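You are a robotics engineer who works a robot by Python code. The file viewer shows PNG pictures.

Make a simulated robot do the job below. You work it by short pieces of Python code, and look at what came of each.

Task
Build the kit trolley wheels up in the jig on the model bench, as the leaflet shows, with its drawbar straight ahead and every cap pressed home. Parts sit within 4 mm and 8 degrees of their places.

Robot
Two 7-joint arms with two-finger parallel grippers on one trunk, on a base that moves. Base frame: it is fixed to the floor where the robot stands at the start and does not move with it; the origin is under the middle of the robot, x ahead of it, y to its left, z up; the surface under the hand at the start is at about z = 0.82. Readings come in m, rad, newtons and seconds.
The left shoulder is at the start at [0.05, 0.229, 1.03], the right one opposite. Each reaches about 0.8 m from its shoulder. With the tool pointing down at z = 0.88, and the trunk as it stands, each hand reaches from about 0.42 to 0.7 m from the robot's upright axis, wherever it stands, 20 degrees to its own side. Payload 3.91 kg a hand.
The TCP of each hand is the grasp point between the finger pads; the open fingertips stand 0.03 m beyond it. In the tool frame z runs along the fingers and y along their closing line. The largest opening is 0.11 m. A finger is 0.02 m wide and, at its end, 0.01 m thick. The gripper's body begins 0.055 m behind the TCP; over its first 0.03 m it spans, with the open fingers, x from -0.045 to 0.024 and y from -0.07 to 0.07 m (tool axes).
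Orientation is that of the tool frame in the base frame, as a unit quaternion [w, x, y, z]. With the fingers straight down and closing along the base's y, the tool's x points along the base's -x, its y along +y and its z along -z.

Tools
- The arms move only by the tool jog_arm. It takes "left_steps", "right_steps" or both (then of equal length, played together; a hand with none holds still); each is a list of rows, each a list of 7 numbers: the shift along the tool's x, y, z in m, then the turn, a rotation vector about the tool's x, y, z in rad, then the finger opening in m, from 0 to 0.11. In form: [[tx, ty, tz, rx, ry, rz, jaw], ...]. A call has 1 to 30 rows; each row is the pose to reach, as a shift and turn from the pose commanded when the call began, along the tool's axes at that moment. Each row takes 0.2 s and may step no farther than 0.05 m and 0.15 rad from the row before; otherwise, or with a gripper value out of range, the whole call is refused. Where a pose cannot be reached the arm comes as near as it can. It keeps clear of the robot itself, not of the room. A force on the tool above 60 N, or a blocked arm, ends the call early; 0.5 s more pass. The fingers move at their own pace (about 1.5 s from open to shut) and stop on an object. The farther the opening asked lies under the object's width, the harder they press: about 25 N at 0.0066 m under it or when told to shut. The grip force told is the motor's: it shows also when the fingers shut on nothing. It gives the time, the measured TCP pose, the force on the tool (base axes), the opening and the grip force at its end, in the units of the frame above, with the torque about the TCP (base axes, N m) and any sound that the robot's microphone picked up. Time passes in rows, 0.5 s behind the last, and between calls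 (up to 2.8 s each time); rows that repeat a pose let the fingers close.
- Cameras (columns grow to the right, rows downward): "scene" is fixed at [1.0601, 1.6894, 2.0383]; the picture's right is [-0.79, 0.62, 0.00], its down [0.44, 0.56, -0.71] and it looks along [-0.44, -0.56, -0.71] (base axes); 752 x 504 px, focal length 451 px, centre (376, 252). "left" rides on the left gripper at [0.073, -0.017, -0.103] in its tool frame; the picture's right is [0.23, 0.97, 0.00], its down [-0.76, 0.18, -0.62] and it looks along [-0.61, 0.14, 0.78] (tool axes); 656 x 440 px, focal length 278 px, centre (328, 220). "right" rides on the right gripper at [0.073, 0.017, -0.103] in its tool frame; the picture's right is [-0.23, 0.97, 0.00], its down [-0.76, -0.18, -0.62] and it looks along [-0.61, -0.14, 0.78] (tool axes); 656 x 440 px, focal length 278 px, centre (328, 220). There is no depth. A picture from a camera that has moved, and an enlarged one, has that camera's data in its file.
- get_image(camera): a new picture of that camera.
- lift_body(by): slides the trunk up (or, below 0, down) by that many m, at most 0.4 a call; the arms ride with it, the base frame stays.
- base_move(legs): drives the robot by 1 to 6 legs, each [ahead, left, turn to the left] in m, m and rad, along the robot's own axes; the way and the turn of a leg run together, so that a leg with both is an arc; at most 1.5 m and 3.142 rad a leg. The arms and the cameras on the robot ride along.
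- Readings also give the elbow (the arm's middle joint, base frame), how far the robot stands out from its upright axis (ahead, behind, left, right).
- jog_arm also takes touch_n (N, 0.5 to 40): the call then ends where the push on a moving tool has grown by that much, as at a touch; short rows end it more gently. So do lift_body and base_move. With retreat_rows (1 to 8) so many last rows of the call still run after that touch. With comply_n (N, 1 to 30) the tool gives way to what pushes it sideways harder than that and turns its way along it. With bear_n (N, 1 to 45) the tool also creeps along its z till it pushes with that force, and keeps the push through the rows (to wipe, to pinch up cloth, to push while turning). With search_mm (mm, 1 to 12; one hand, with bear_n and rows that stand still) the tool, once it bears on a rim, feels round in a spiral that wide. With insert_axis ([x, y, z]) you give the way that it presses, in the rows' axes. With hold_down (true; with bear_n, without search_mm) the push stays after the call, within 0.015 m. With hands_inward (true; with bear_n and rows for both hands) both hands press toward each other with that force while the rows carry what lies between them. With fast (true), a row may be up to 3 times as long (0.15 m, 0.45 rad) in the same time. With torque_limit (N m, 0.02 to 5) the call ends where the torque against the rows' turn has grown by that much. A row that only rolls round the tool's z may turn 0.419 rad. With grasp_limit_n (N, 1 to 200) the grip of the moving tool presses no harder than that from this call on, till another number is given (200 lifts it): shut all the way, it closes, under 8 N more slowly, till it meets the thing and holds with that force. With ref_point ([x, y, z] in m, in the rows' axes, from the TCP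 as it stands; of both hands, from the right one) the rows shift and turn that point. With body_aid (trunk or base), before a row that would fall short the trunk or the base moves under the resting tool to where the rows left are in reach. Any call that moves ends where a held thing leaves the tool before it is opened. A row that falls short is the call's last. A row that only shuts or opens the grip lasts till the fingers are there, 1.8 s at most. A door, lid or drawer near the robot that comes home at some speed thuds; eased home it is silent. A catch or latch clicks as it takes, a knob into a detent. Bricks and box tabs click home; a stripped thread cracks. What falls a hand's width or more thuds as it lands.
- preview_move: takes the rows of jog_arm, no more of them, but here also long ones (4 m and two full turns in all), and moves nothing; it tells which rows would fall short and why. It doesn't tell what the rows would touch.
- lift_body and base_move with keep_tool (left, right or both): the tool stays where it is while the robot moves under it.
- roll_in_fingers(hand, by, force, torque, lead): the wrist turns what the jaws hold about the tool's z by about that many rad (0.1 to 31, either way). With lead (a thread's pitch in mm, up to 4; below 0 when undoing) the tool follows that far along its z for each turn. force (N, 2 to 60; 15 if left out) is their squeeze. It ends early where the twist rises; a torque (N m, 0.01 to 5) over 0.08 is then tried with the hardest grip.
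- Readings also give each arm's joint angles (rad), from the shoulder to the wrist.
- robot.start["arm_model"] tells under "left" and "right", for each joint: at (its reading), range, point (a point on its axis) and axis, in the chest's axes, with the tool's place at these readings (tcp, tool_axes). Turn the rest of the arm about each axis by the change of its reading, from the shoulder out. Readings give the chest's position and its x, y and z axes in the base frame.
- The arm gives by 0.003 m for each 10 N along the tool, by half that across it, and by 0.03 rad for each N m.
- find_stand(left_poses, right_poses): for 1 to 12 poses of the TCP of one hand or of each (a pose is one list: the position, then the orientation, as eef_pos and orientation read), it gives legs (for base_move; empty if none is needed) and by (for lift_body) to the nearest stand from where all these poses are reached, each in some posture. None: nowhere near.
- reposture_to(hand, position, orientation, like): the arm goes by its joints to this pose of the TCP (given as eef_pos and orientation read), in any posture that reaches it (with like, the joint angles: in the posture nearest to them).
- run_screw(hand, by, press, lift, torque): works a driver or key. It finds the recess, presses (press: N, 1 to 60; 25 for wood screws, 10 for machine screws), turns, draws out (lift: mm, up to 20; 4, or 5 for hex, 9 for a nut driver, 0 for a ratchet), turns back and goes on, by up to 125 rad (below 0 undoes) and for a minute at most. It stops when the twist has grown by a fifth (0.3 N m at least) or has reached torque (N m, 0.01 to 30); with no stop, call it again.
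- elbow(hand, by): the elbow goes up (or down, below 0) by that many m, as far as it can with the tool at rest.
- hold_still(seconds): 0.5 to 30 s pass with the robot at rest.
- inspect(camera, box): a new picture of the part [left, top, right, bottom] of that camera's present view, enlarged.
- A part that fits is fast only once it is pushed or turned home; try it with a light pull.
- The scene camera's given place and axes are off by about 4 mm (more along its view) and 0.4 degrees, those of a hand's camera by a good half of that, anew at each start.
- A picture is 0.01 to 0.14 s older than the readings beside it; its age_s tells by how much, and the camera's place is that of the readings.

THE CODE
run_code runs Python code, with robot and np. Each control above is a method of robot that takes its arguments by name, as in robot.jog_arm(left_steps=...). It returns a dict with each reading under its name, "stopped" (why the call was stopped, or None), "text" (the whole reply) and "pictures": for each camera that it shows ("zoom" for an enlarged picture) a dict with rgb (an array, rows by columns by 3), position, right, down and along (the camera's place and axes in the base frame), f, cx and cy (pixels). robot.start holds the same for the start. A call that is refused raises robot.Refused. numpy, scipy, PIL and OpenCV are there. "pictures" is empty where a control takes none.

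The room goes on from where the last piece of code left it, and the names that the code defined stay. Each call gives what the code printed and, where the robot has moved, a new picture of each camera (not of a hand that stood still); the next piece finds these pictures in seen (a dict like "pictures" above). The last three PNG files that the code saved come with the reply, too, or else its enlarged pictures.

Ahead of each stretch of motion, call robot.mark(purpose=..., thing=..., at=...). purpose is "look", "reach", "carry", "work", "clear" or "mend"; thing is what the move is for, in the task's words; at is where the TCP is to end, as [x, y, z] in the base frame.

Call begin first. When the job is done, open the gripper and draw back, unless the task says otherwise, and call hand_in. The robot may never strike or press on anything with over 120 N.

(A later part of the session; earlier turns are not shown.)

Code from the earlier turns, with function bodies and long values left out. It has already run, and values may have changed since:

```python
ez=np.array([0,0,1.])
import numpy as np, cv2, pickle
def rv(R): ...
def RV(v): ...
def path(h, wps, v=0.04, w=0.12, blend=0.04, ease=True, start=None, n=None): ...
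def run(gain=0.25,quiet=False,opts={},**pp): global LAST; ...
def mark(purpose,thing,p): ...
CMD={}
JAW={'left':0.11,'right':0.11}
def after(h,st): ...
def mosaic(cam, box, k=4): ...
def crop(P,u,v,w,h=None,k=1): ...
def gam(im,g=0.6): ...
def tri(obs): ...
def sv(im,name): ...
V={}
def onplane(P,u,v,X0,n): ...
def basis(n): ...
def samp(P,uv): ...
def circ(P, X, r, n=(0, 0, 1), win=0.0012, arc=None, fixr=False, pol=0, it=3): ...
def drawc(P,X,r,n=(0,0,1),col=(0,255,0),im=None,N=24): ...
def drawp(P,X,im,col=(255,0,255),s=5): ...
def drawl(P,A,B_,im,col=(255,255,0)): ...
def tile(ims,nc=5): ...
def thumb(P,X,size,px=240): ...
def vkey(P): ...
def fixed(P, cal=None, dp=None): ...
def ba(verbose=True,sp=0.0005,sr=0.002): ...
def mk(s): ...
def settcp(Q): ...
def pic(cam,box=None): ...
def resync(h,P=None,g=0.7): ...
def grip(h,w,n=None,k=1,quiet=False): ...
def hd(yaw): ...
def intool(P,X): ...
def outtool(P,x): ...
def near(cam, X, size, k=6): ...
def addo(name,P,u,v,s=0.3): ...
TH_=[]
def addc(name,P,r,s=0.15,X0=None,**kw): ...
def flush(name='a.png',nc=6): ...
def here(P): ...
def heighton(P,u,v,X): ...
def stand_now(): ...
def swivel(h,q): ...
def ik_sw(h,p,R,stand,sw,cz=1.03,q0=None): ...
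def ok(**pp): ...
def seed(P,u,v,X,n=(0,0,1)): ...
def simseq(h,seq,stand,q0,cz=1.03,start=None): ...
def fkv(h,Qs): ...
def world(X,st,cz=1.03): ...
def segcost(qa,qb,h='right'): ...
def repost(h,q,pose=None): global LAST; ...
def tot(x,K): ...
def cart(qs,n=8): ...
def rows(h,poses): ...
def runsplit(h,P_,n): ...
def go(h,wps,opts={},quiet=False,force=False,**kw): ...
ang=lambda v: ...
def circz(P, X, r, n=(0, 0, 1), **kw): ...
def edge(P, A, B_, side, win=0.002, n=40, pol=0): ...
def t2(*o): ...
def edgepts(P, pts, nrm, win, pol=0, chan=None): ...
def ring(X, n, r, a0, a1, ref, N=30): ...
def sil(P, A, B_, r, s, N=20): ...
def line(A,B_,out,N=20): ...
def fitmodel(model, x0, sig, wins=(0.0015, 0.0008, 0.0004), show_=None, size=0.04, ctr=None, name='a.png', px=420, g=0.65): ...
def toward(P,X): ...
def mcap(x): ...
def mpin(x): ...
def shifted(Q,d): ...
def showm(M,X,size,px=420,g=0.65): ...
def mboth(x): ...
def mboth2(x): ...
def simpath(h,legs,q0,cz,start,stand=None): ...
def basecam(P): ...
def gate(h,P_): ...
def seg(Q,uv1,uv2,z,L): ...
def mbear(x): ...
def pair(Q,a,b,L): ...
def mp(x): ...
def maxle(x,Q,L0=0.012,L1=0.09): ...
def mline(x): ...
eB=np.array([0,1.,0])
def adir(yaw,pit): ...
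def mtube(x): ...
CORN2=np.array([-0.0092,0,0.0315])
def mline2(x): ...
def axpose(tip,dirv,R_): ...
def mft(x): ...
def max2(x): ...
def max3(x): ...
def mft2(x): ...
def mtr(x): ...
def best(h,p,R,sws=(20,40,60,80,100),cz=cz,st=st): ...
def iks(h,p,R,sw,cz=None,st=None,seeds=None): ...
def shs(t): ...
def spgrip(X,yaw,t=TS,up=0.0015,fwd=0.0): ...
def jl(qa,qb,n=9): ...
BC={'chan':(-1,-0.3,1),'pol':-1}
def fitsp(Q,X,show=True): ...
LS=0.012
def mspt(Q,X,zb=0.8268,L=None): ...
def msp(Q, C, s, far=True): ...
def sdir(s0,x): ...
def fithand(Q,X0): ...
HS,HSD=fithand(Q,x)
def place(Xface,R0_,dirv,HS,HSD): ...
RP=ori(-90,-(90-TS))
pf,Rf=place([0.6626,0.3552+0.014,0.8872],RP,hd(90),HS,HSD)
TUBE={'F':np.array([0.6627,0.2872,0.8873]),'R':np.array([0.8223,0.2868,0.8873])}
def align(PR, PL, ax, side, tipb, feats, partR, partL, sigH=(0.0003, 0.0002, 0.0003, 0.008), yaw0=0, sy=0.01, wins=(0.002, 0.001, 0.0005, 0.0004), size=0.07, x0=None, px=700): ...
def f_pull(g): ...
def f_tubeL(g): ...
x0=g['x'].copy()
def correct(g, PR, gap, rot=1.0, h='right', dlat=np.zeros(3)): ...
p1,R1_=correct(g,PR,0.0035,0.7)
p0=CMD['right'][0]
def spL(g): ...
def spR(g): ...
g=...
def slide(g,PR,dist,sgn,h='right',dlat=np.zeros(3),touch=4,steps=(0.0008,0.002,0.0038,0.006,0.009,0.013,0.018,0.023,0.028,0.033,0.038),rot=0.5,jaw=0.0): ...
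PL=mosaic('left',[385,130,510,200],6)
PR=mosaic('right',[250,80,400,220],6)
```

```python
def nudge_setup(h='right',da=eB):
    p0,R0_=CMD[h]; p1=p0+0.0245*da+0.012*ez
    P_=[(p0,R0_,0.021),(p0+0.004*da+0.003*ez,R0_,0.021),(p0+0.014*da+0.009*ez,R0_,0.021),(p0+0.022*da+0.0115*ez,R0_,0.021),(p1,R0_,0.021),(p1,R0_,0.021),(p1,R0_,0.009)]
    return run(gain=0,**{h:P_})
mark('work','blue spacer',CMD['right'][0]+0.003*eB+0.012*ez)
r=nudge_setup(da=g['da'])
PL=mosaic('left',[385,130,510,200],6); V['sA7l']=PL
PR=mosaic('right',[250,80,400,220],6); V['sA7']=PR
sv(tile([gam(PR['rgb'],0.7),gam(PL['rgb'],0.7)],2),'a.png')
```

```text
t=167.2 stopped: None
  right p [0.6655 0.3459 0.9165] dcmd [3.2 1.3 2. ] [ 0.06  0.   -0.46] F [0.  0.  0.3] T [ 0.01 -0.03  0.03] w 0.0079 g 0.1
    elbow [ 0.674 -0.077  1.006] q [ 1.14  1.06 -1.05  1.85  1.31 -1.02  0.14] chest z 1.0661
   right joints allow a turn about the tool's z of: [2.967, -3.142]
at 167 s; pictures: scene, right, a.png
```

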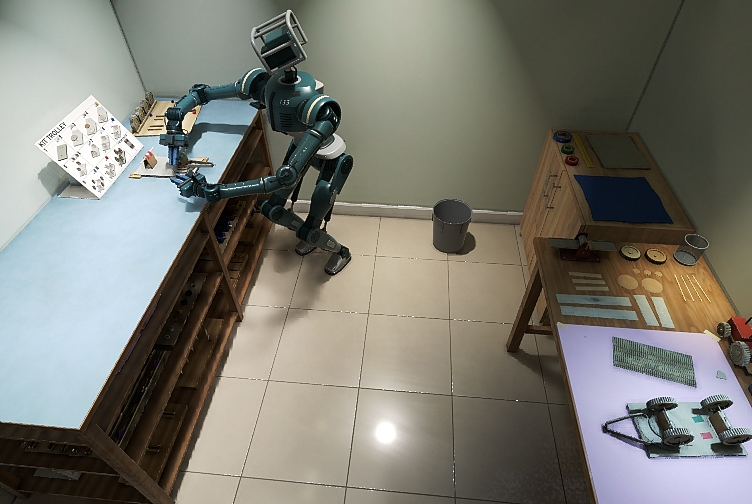

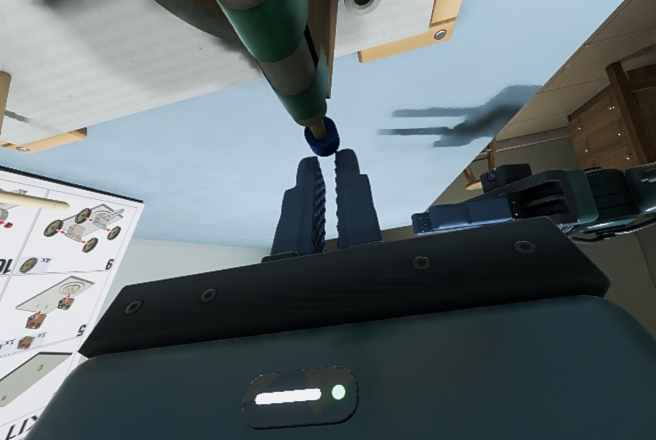

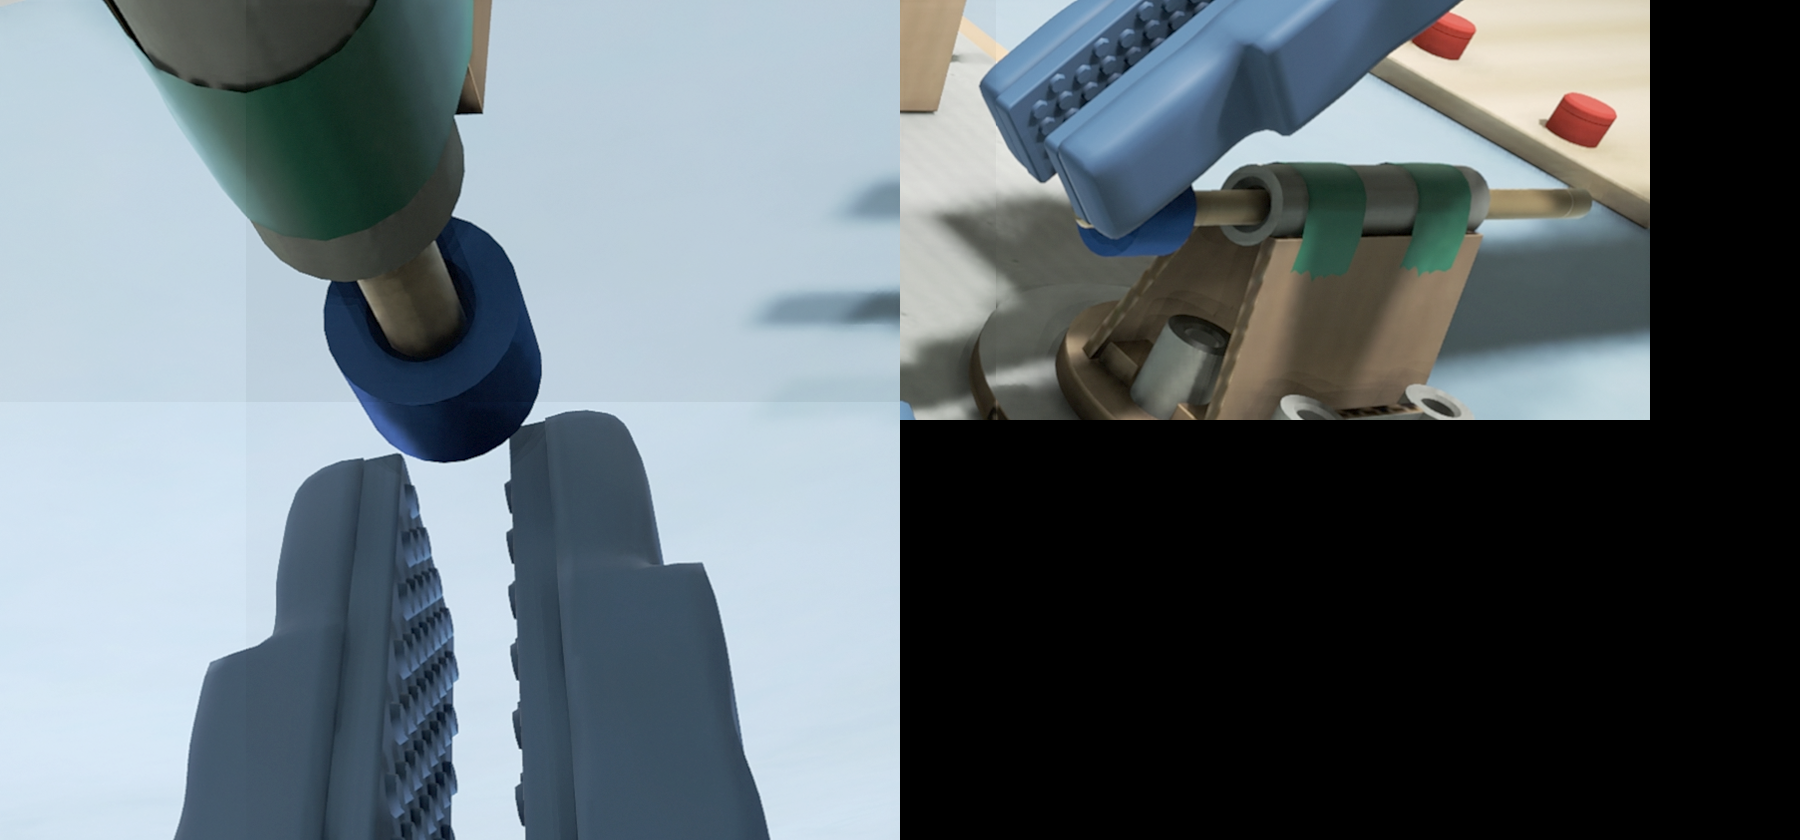

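```python
def nudge(dist,da=eB,h='right',dl=np.zeros(3),touch=2.5):
    p0,R0_=CMD[h]; p0=p0+dl
    return run(gain=0,opts={'touch_n':touch},**{h:[(p0-s*da,R0_,JAW[h]) for s in (0.002,0.006,0.011,0.016,dist-0.003,dist-0.0015,dist)]})
r=nudge(0.0225,g['da'],dl=np.array([-0.0004,0,0]))
PL=mosaic('left',[385,130,510,200],6); V['sA8l']=PL
PR=mosaic('right',[250,80,400,220],6); V['sA8']=PR
sv(tile([gam(PR['rgb'],0.7),gam(PL['rgb'],0.7)],2),'a.png')
```

```text
t=169.0 stopped: None
  right p [0.664  0.325  0.9172] dcmd [2.2 2.9 2.7] [ 0.22  0.09 -0.53] F [-0.6  0.3  0.3] T [-0.01 -0.02  0.02] w 0.0079 g 0.0
    elbow [ 0.673 -0.102  1.008] q [ 1.11  1.14 -1.04  1.92  1.34 -1.    0.14] chest z 1.0661
   right joints allow a turn about the tool's z of: [2.967, -3.142]
at 169 s; pictures: scene, right, a.png
```

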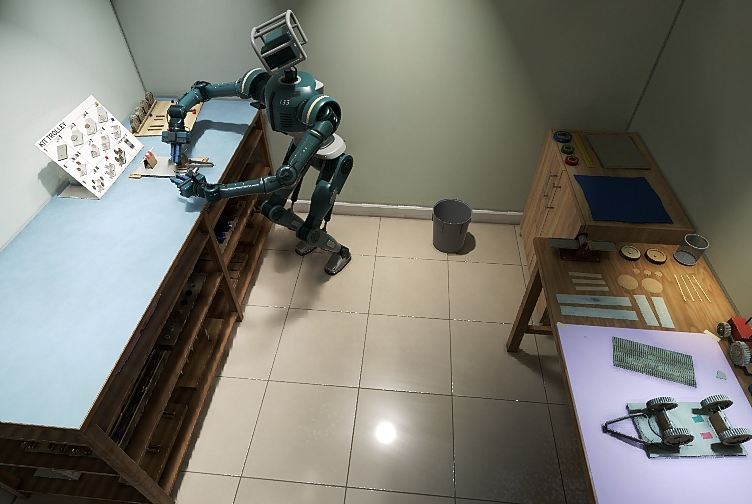

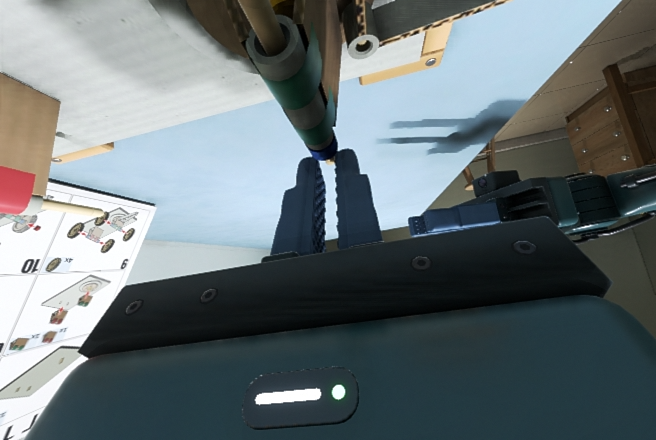

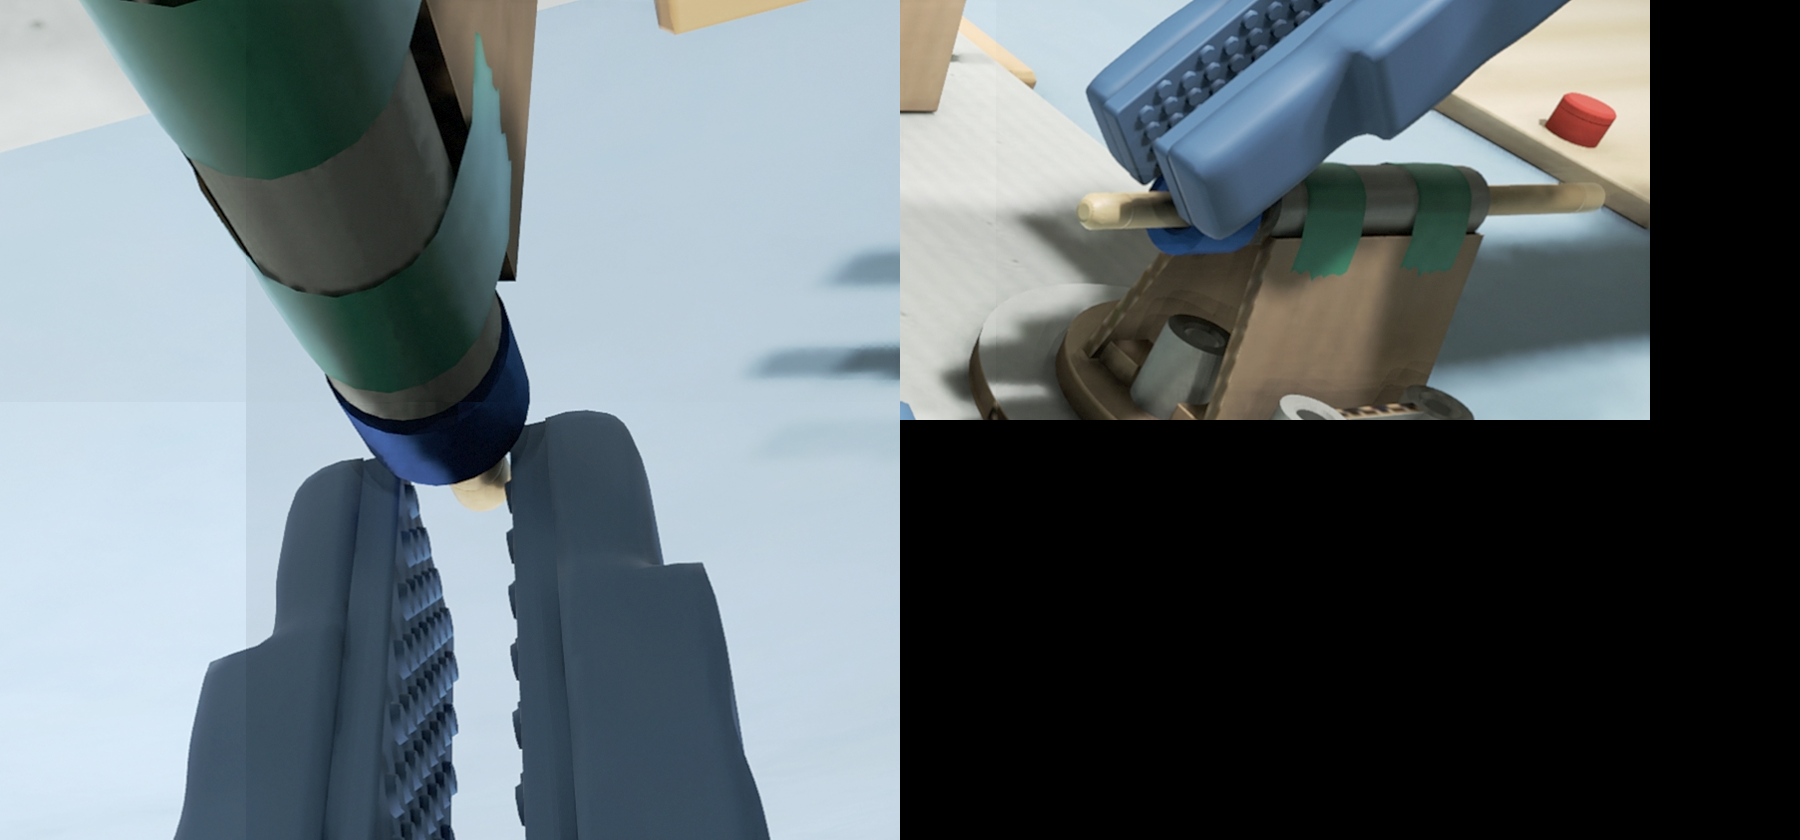

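```python
Q7=fixed(V['sA7l']); T=TUBE['F']; TH_.clear()
def mreg(x):
    Q=shifted(Q7,x[:3]); d=hd(90+np.degrees(x[3])); w=toward(Q,T)
    return [(Q,ring(T+0.028*d,d,0.007,-150,100,w,30),{}),(Q,ring(T-0.028*d,d,0.007,-20,70,w,14),{}),(Q,sil(Q,T-0.005*d,T+0.004*d,0.007,1,8),{})]
xr=fitmodel(mreg,[-0.0012,0,0.0012,-0.005],[0.001,0.001,0.001,0.004]); DL0=xr[:3].copy(); showm(mreg(xr),T+0.02*eB,0.1,800)
Q8=shifted(fixed(V['sA8l']),DL0)
def mso(x):
    C=T+[0,x[0],-0.0008]; w=toward(Q8,C); return [(Q8,ring(C,eB,0.0075,150,260,w,20),BC)]
x=fitmodel(mso,[0.043],[0.004],wins=(0.003,0.001,0.0005)); showm(mso(x),T+0.04*eB,0.06,800); print('gap',x[0]-0.04)
flush(nc=2)
```

```text
fit [-0.0009  0.0001  0.0013 -0.0061] sd*1e3 [0.32 0.51 0.19 2.33] res [0.06 0.04 0.01]
  fit [0.0448] sd*1e3 [0.09] res [0.1]
gap 0.004777558719357963
at 169 s; pictures: a.png
```

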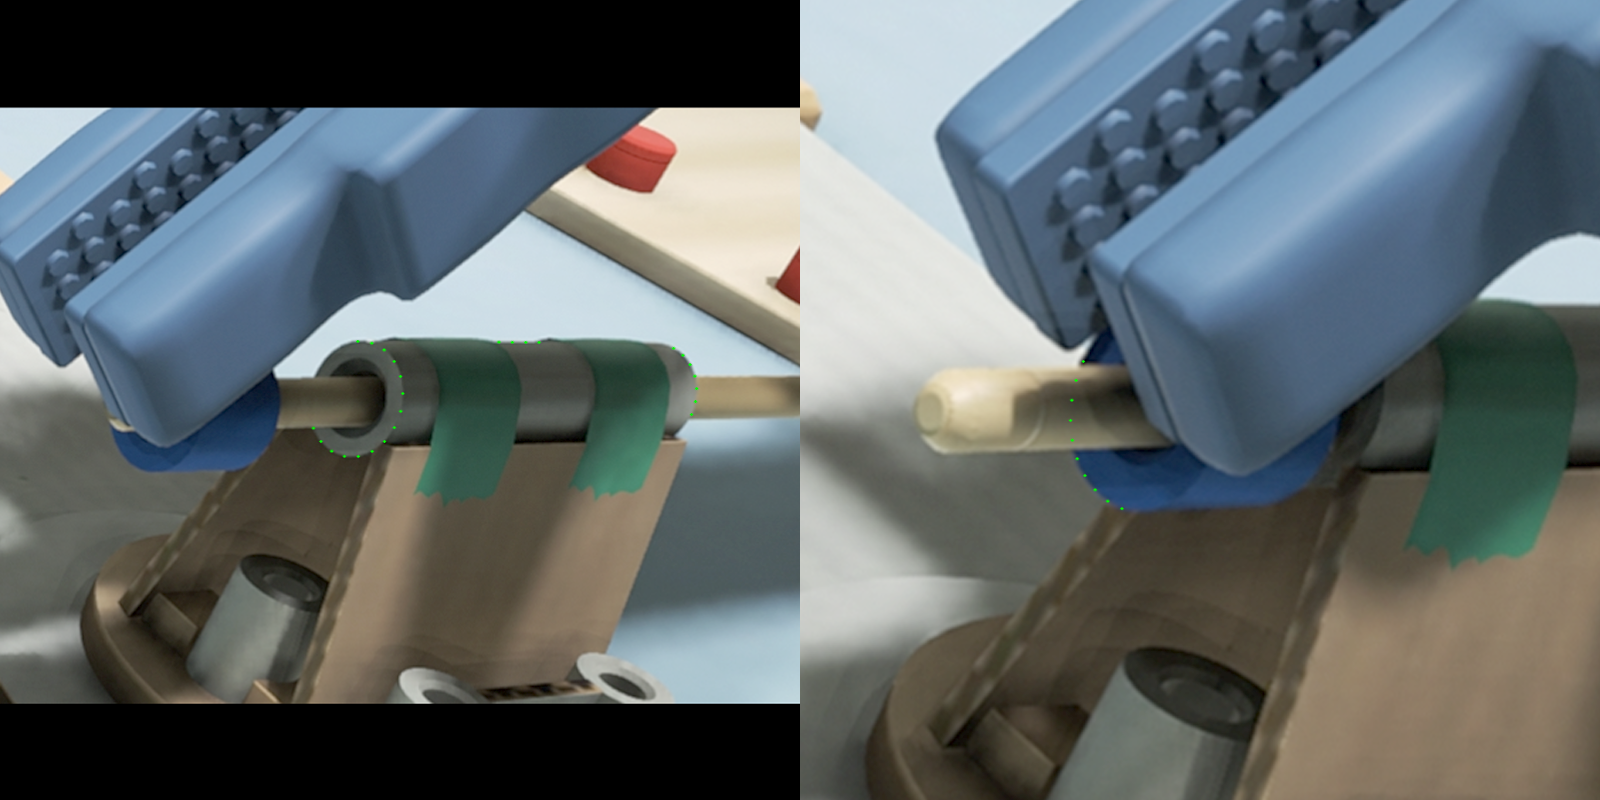

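```python
p0,R0_=CMD['right']
r=run(gain=0,opts={'touch_n':2.5},right=[(p0-s*g['da'],R0_,0.009) for s in (0.0015,0.0032,0.0046)])
SPC=np.array([0.977,-0.3255,0.8268]); pC,RC=spgrip(SPC,-42); hC=pC+[0,0,0.035]-0.008*hd(-42)
p0,R0_=CMD['right']
W=[(p0+[0,0.003,0.045],None,0.009),(np.array([0.82,0.03,0.975]),RV(0.55*rv(RC@R0_.T))@R0_,0.026),(hC+[-0.01,0.015,0.025],RC,0.026),(hC,RC,0.026)]
P_=path('right',W,v=0.043,w=0.13,blend=0.03); good=ok(right=P_) and gate('right',P_); print(len(P_),good)
if good:
    mark('reach','blue spacer',pC); r=run(gain=0,right=P_)
    PR=mosaic('right',[270,110,400,250],5); V['sC1']=PR; Q=here(PR); TH_.clear(); XC=fitsp(Q,SPC)
    PL=mosaic('left',[385,130,510,200],6); V['sA9l']=PL; TH_.append(gam(PL['rgb'],0.8)); flush(nc=2)
```

```text
t=169.9 stopped: None
  right p [0.6641 0.3184 0.9175] dcmd [2.4 0.9 3. ] [ 0.04 -0.04 -0.36] F [-0.1  0.4  0.4] T [0.05 0.01 0.01] w 0.0079 g 0.1
    elbow [ 0.672 -0.103  1.014] q [ 1.1   1.16 -1.03  1.93  1.34 -1.    0.14] chest z 1.0661
   right joints allow a turn about the tool's z of: [2.967, -3.142]
  model right rows 20 elbow min b -0.292 min z 1.01 margin 0.21 err 0.0000 [ 1.07  1.91 -1.48  1.31  0.94 -0.98 -1.66]
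20 True
t=174.4 stopped: None
  right p [ 0.9585 -0.3078  0.8921] dcmd [0.3 0.8 0.9] [ 0.01 -0.24 -0.28] F [ 0.4 -0.1 -0.5] T [ 0.05  0.01 -0.02] w 0.026 g 0.1
    elbow [ 0.575 -0.284  1.11 ] q [ 1.09  1.9  -1.5   1.3   0.93 -0.98 -1.66] chest z 1.07
   right joints allow a turn about the tool's z of: [5.411, -1.396]
  fit [ 0.9767 -0.3232] sd*1e3 [0.04 0.04] res [0.02 0.02 0.11]
at 174 s; pictures: scene, right, a.png
```

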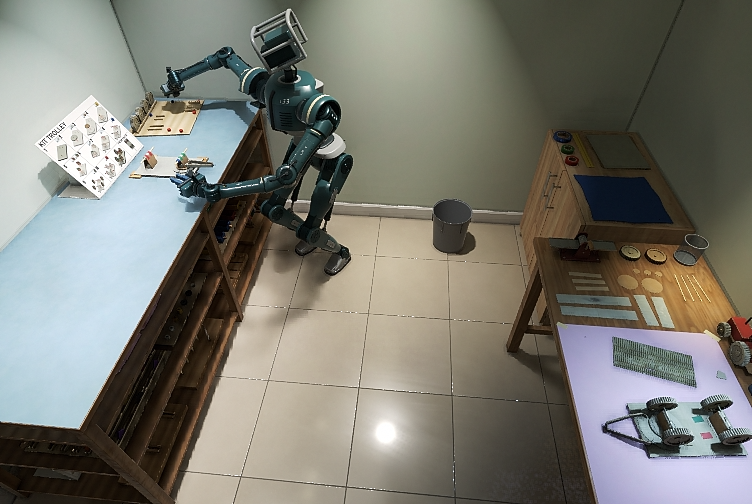

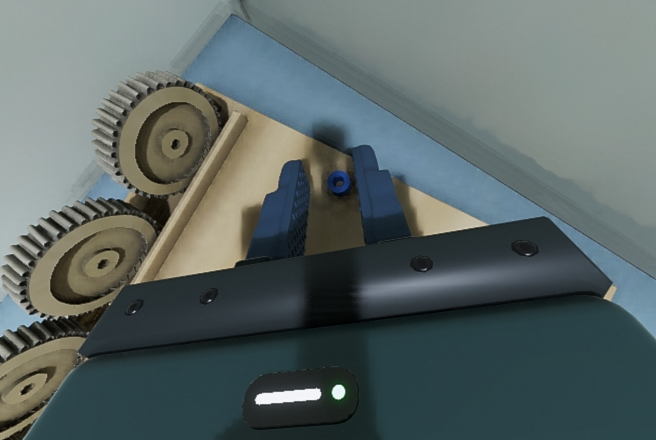

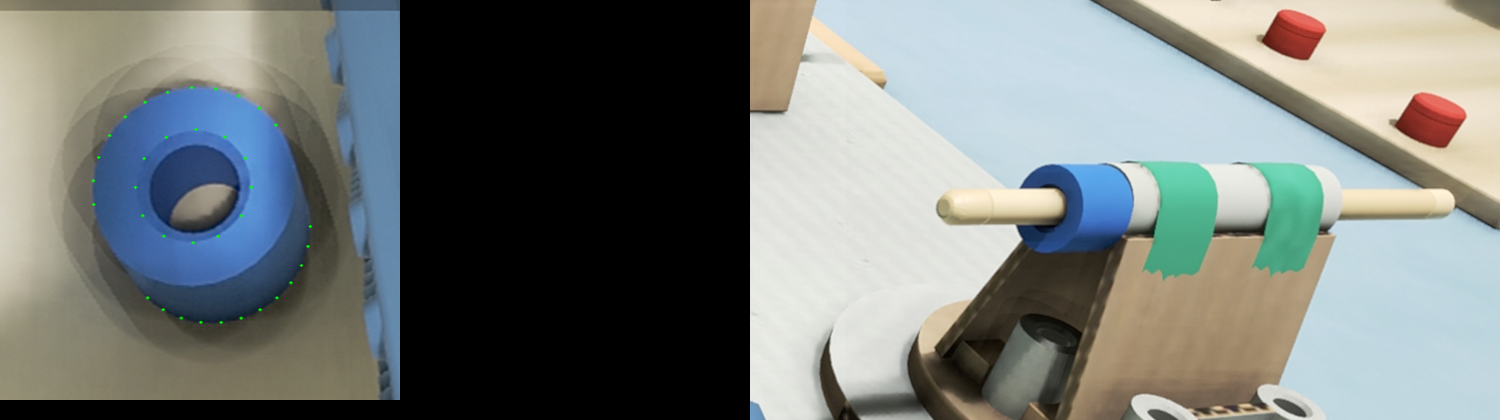

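```python
V['rackC']=mosaic('right',[0,50,260,340],4)
pC,RC=spgrip(XC,-42)
r=go('right',[(pC+[0,0,0.012],RC,0.026),(pC,RC,0.024)],v=0.02,blend=0.008)
PR=mosaic('right',[280,130,390,230],6); V['sC2']=PR; Q=fixed(PR); TH_.clear()
x=fitmodel(lambda x:mspt(Q,x,zb=x[2]),XC,[0.003,0.003,0.002],wins=(0.002,0.001,0.0004))
cn=outtool(Q,CORN2); e=np.array([(cn-x)@hd(-42),(cn-x)@hd(48),(cn-x)[2]]); print('corner rel spacer',np.round(e*1000,1))
assert abs(e[0])<0.002 and abs(e[1])<0.002 and 0.0002<e[2]<0.003
r=grip('right',0.0,15)
PR=mosaic('right',[280,130,390,230],6); V['sC3']=PR; Q=here(PR)
HS,HSD=fithand(Q,x); print(HS,HSD); flush()
pf,Rf=place([0.8223+0.001,0.354+0.014,0.8872+0.001],RP,hd(89.85),HS,HSD)
p0=CMD['right'][0]
W=[(p0+[-0.005,0.005,0.045],None),(np.array([0.86,0.05,0.975]),RV(0.55*rv(Rf@RC.T))@RC),(pf+[0.0,-0.01,0.05],Rf),(pf,Rf)]
P_=path('right',W,v=0.042,w=0.13,blend=0.03); print(len(P_),ok(right=P_),gate('right',P_))
print(np.round([np.r_[p+R@HS,p+R@[0.073,0.017,-0.103]] for p,R,j in P_],3))
```

```text
t=175.7 stopped: None
  right p [ 0.9638 -0.3125  0.8581] dcmd [-0.1 -0.8  1.9] [-0.03 -0.04  0.1 ] F [0.9 0.7 0. ] T [ 0.01 -0.02  0.  ] w 0.0238 g 0.0
    elbow [ 0.587 -0.274  1.104] q [ 1.07  1.85 -1.58  1.24  0.94 -0.88 -1.6 ] chest z 1.07
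   right joints allow a turn about the tool's z of: [4.887, -1.396]
  fit [ 0.9761 -0.3245  0.8263] sd*1e3 [0.15 0.08 0.45] res [0.03 0.02 0.07]
corner rel spacer [-1.  -0.4  4.1]
Traceback (most recent call last):
  File "code124", line 7, in <module>
    assert abs(e[0])<0.002 and abs(e[1])<0.002 and 0.0002<e[2]<0.003
           ^^^^^^^^^^^^^^^^^^^^^^^^^^^^^^^^^^^^^^^^^^^^^^^^^^^^^^^^^
AssertionError
at 176 s; pictures: scene, right, 764_zoom.png, 765_zoom.png, 766_zoom.png
```

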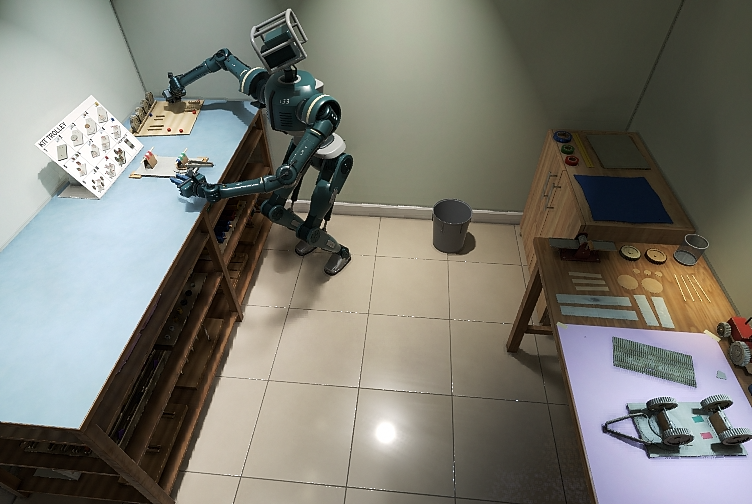

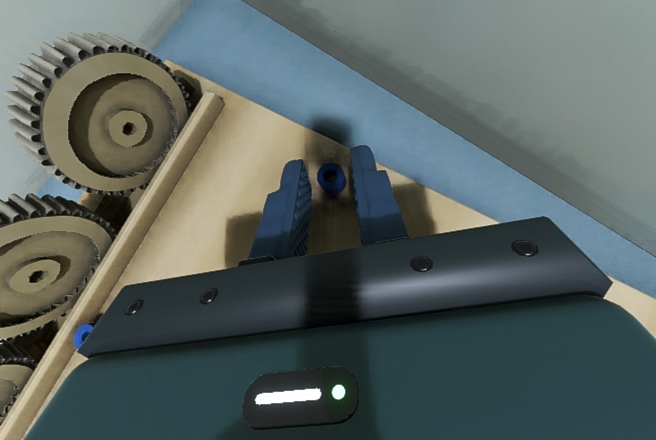

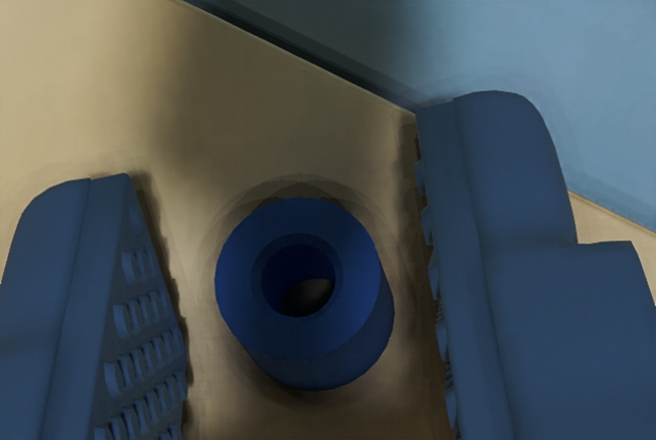

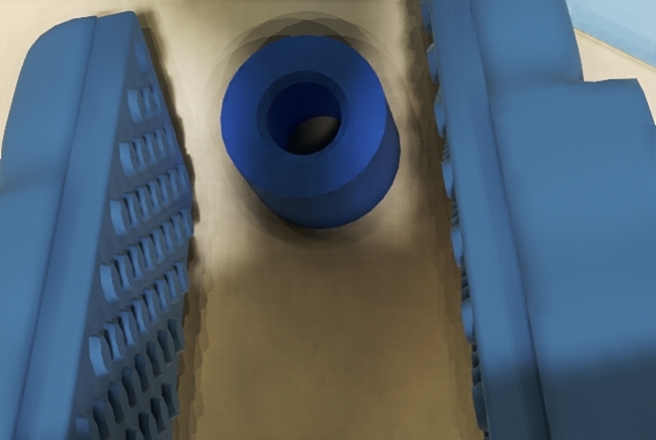

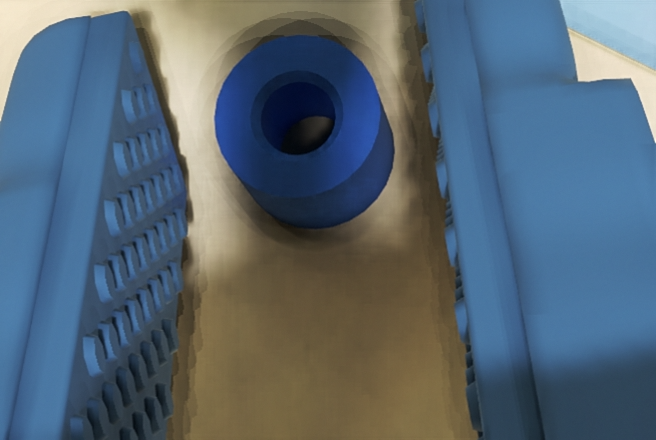

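```python
Q=here(PR); p0,R0_=CMD['right']; p1=p0+[0,0,-0.0022]+0.0008*hd(-42)+0.0004*hd(48)
r=run(gain=0,opts={'grasp_limit_n':15},right=[(p1,R0_,0.024),(p1,R0_,0.024),(p1,R0_,0.0)])
PR=mosaic('right',[280,130,390,230],6); V['sC3']=PR; Q=here(PR); TH_.clear()
HS,HSD=fithand(Q,np.r_[x[:2],0.8268]); print(HS,HSD); flush()
pf,Rf=place([0.8223+0.001,0.354+0.014,0.8872+0.001],RP,hd(89.85),HS,HSD)
p0=CMD['right'][0]
W=[(p0+[-0.005,0.005,0.045],None),(np.array([0.86,0.05,0.975]),RV(0.55*rv(Rf@RC.T))@RC),(pf+[0.0,-0.01,0.05],Rf),(pf,Rf)]
P_=path('right',W,v=0.042,w=0.13,blend=0.03); print(len(P_),ok(right=P_),gate('right',P_))
print(np.round([np.r_[p+R@HS,p+R@[0.073,0.017,-0.103]] for p,R,j in P_],3))
```

```text
t=177.4 stopped: None
  right p [ 0.9646 -0.3121  0.8561] dcmd [ 1.5  0.8 -0.1] [-0.12  0.08 -0.06] F [-0.5  0.2  0.8] T [-0.04 -0.07  0.02] w 0.014 g 13.5
    elbow [ 0.589 -0.275  1.1  ] q [ 1.06  1.84 -1.59  1.23  0.94 -0.88 -1.6 ] chest z 1.07
   right joints allow a turn about the tool's z of: [4.887, -1.396]
  fit [ 0.9767 -0.3236  0.8389 -0.0061 -0.0003] sd*1e3 [0.15 0.09 0.36 8.73 3.82] res [0.03 0.09 0.03]
[-0.00118172 -0.00019796  0.02502846] [-0.74762836 -0.0016335   0.66411532]
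  model right rows 21 elbow min b -0.286 min z 1.00 margin 0.28 err 0.0000 [ 1.18  0.92 -0.97  1.19  1.57 -1.09 -0.5 ]
21 True True
[[ 0.975 -0.322  0.852  0.93  -0.304  0.993]
 [ 0.971 -0.313  0.875  0.927 -0.297  1.016]
 [ 0.961 -0.283  0.89   0.921 -0.275  1.033]
 [ 0.949 -0.244  0.896  0.915 -0.246  1.041]
 [ 0.938 -0.204  0.903  0.909 -0.218  1.048]
 [ 0.926 -0.165  0.91   0.902 -0.19   1.054]
 [ 0.915 -0.125  0.917  0.895 -0.162  1.06 ]
 [ 0.903 -0.085  0.924  0.887 -0.134  1.064]
 [ 0.892 -0.046  0.931  0.879 -0.105  1.067]
 [ 0.88  -0.006  0.939  0.87  -0.076  1.07 ]
 [ 0.869  0.034  0.946  0.861 -0.047  1.071]
 [ 0.861  0.075  0.949  0.853 -0.016  1.066]
 [ 0.855  0.117  0.947  0.848  0.016  1.056]
 [ 0.849  0.159  0.945  0.842  0.048  1.044]
 [ 0.843  0.201  0.943  0.836  0.082  1.033]
 [ 0.838  0.242  0.942  0.829  0.116  1.02 ]
 [ 0.833  0.284  0.94   0.821  0.152  1.008]
 [ 0.827  0.326  0.939  0.813  0.188  0.995]
 [ 0.824  0.356  0.925  0.807  0.216  0.973]
 [ 0.823  0.365  0.901  0.806  0.225  0.948]
 [ 0.823  0.368  0.888  0.806  0.228  0.935]]
at 177 s; pictures: scene, right, a.png
```

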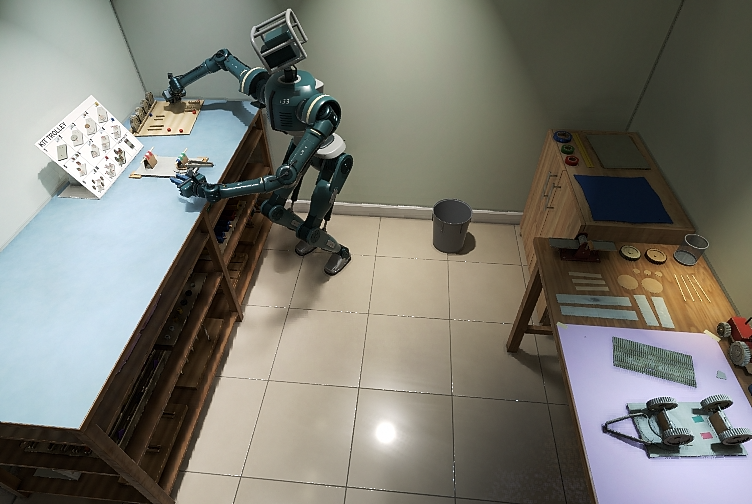

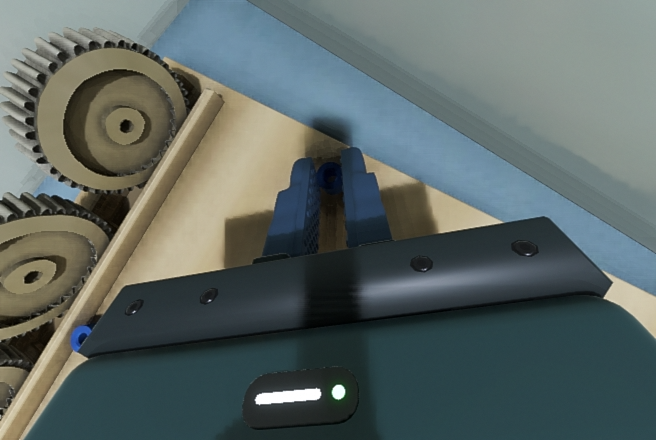

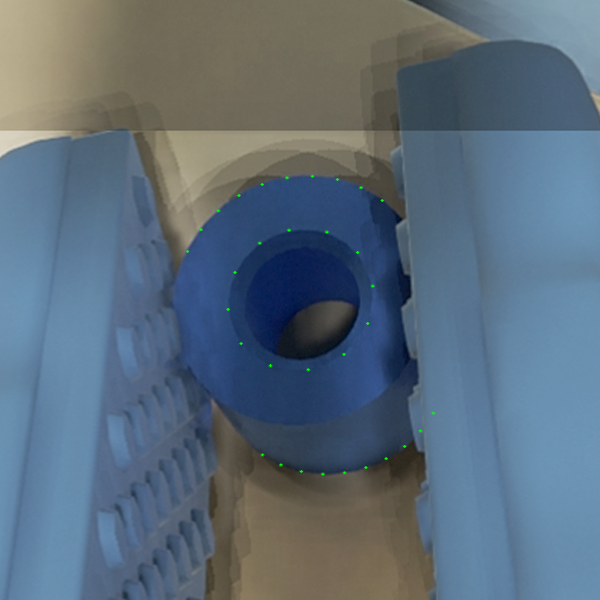

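```python
mark('carry','blue spacer',pf-0.036*eB)
r=run(gain=0,right=P_)
PL=mosaic('left',[320,78,429,130],6); V['sC4l']=PL
PR=mosaic('right',[250,80,400,220],6); V['sC4']=PR
def spR0(g):
    Q,C,s=g['QR'],g['C'],g['s']
    return [(Q,ring(C,s,0.0075,-5,50,-ez,14),{}),(Q,ring(C+LS*s,s,0.0075,-25,50,ez,20),{}),(Q,ring(C+(LS-0.001)*s,s,0.0033,-70,30,-ez,16),{}),(Q,ring(C+0.001*s,s,0.0033,-70,30,ez,16),{})]
def spL0(g):
    Q,C,s=g['QL'],g['C']+LS*g['s'],g['s']; w=toward(Q,C)
    return [(Q,ring(C,s,0.0075,120,250,w,20),BC),(Q,sil(Q,C-0.003*s,C-0.009*s,0.0075,-1,10),{})]
TH_.clear()
g=align(PR,PL,'R',1,0.355,lambda g:f_pull(g)+f_tubeL(g),spR0,spL0,size=0.13,px=900,yaw0=-0.003,sy=0.004,wins=(0.0025,0.001,0.0005,0.0004)); flush(nc=2)
```

```text
t=181.9 stopped: None
  right p [0.8217 0.3474 0.9074] dcmd [-1.4 -3.1  1.3] [-0.03  0.11  0.38] F [-0.   0.8 -0.1] T [ 0.01 -0.01 -0.02] w 0.014 g 13.8
    elbow [ 0.678 -0.036  1.001] q [ 1.17  0.92 -0.94  1.18  1.57 -1.11 -0.52] chest z 1.0684
   right joints allow a turn about the tool's z of: [3.491, -2.443]
  fit [ 0.0003 -0.0024  0.0005 -0.0017  0.0004  0.0012  0.0015  0.0027  0.0668 -0.0001  0.0001  0.0001 -0.0003  0.0154  0.0018] sd*1e3 [0.1  0.24 0.1  0.48 0.41 0.13 2.74 2.54 0.21 0.11 0.12 0.05 0.22 3.99 3.78] res [0.02 0.02 0.02 0.02 0.03 0.11 0.13 0.03 0.03 0.07 0.05 0.05 0.06]
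  gap 9.38 mm  lateral a 0.31 z 2.20  axis err deg [0.86 0.   0.21] tip b 0.3536 tube yaw 0.08
at 182 s; pictures: scene, right, a.png
```

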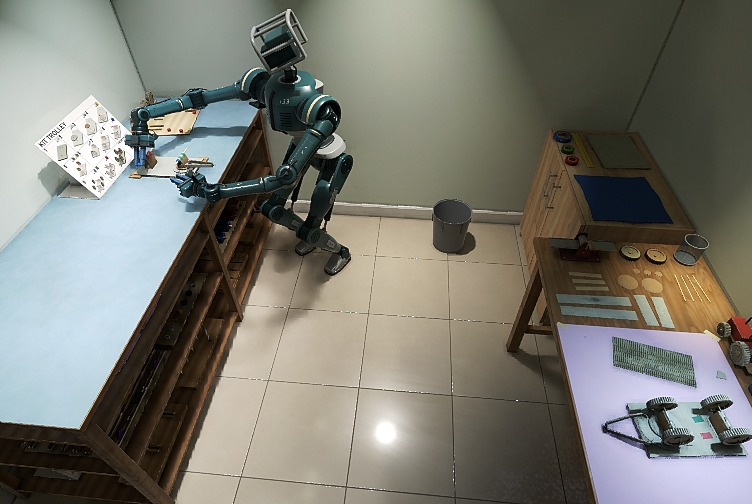

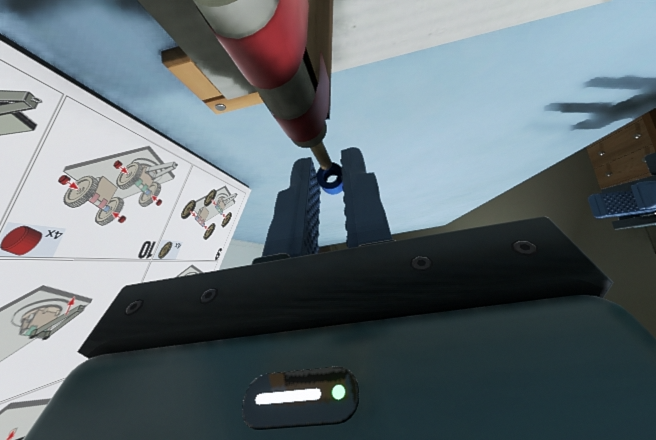

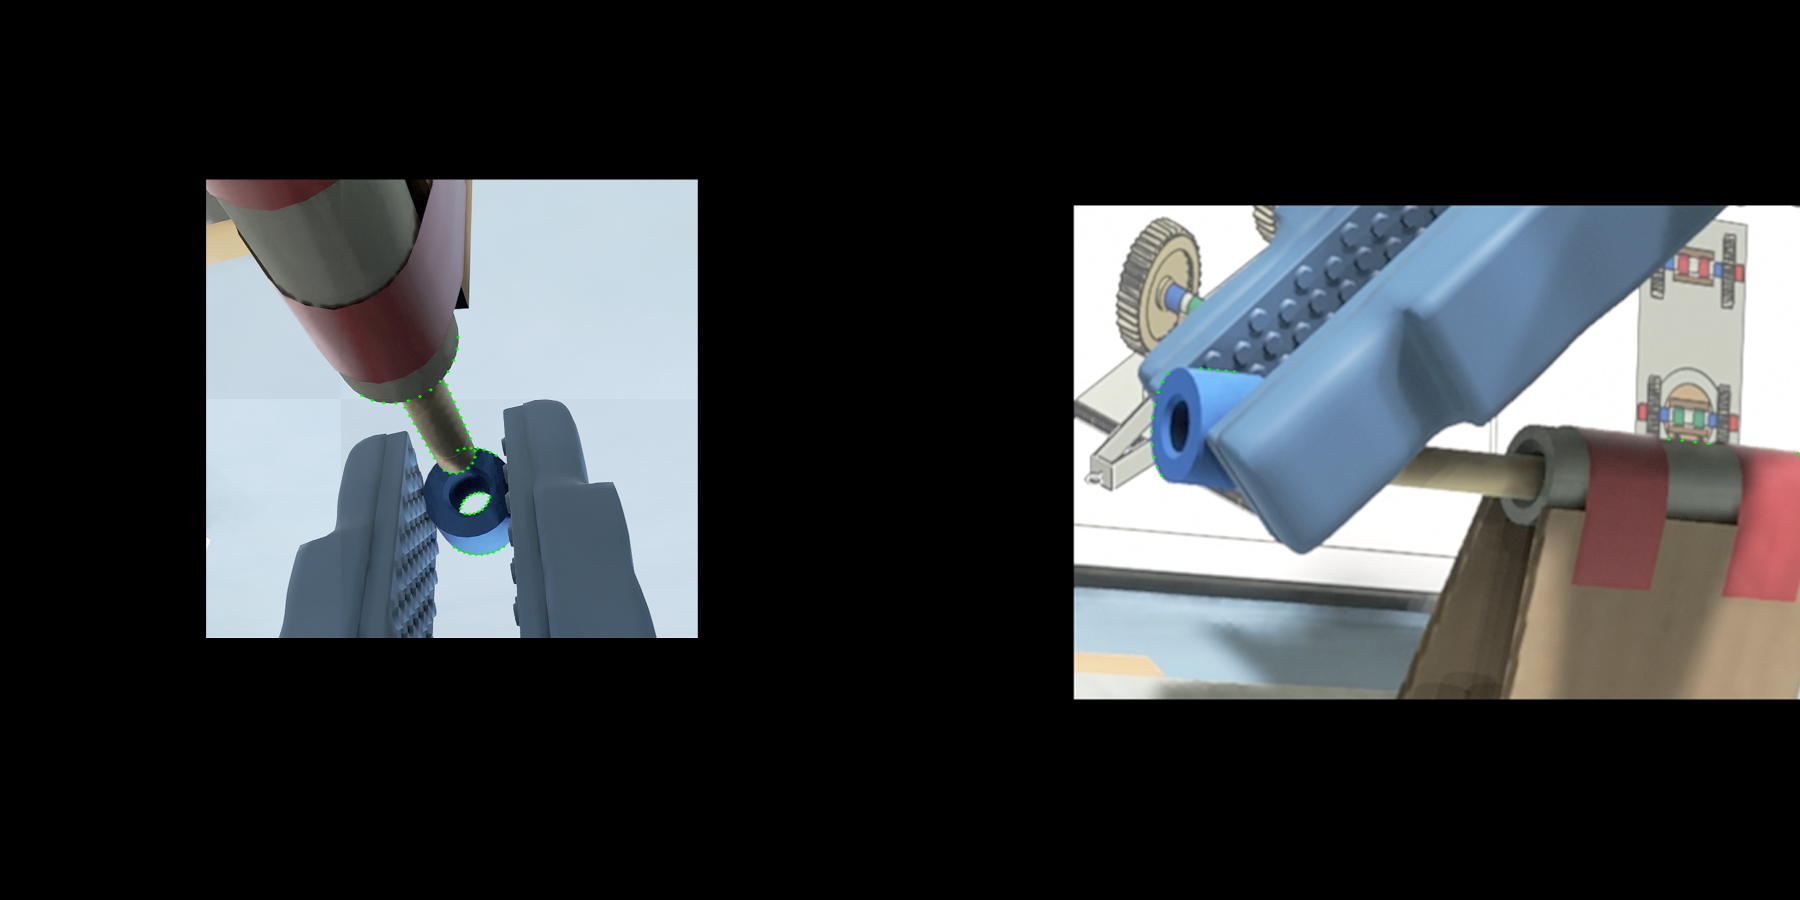

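```python
def approach(g,PR,gap,rot=0.5,h='right',jaw=0.0,dlat=np.zeros(3)):
    p1,R1_=correct(g,PR,gap,rot,h,dlat); p0,R0_=CMD[h]
    return run(gain=0,**{h:[(p0+(p1-p0)*t,RV(t*rv(R1_@R0_.T))@R0_,jaw) for t in (0.4,0.8,1.0)]})
r=approach(g,PR,0.0028)
PL=mosaic('left',[320,78,429,130],6); V['sC5l']=PL
PR=mosaic('right',[250,80,400,220],6); V['sC5']=PR
def f_tubeL2(g):
    QL,T,d=g['QL'],g['T'],g['d']; w=toward(QL,T)
    return f_tubeL(g)[:2]+[(QL,ring(T+0.028*d,d,0.007,-150,100,w,24),{})]
TH_.clear()
g=align(PR,PL,'R',1,0.3536,lambda g:f_pull(g)+f_tubeL2(g),spR,spL0,size=0.09,px=800,yaw0=0,sy=0.004,wins=(0.0025,0.001,0.0005,0.0004)); flush(nc=2)
```

```text
t=182.8 stopped: None
  right p [0.8232 0.3427 0.9053] dcmd [1.6 1.2 1.2] [-0.07  0.06 -0.14] F [-0.5  0.9 -0.6] T [ 0.02 -0.02  0.02] w 0.014 g 13.5
    elbow [ 0.675 -0.042  1.   ] q [ 1.15  0.94 -0.94  1.2   1.58 -1.09 -0.52] chest z 1.0684
   right joints allow a turn about the tool's z of: [3.491, -2.443]
  fit [ 0.001  -0.0023  0.0001 -0.0013  0.0001  0.0011  0.0027  0.0014  0.0666 -0.0001 -0.      0.0001 -0.0001  0.0081  0.0001] sd*1e3 [0.09 0.25 0.1  0.43 0.35 0.13 2.16 2.41 0.26 0.11 0.13 0.04 0.23 4.7  3.87] res [0.02 0.04 0.02 0.04 0.06 0.09 0.06 0.02 0.02 0.02 0.08 0.05]
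  gap 3.89 mm  lateral a 1.19 z -0.16  axis err deg [0.07 0.   0.21] tip b 0.3534 tube yaw 0.15
at 183 s; pictures: scene, right, a.png
```

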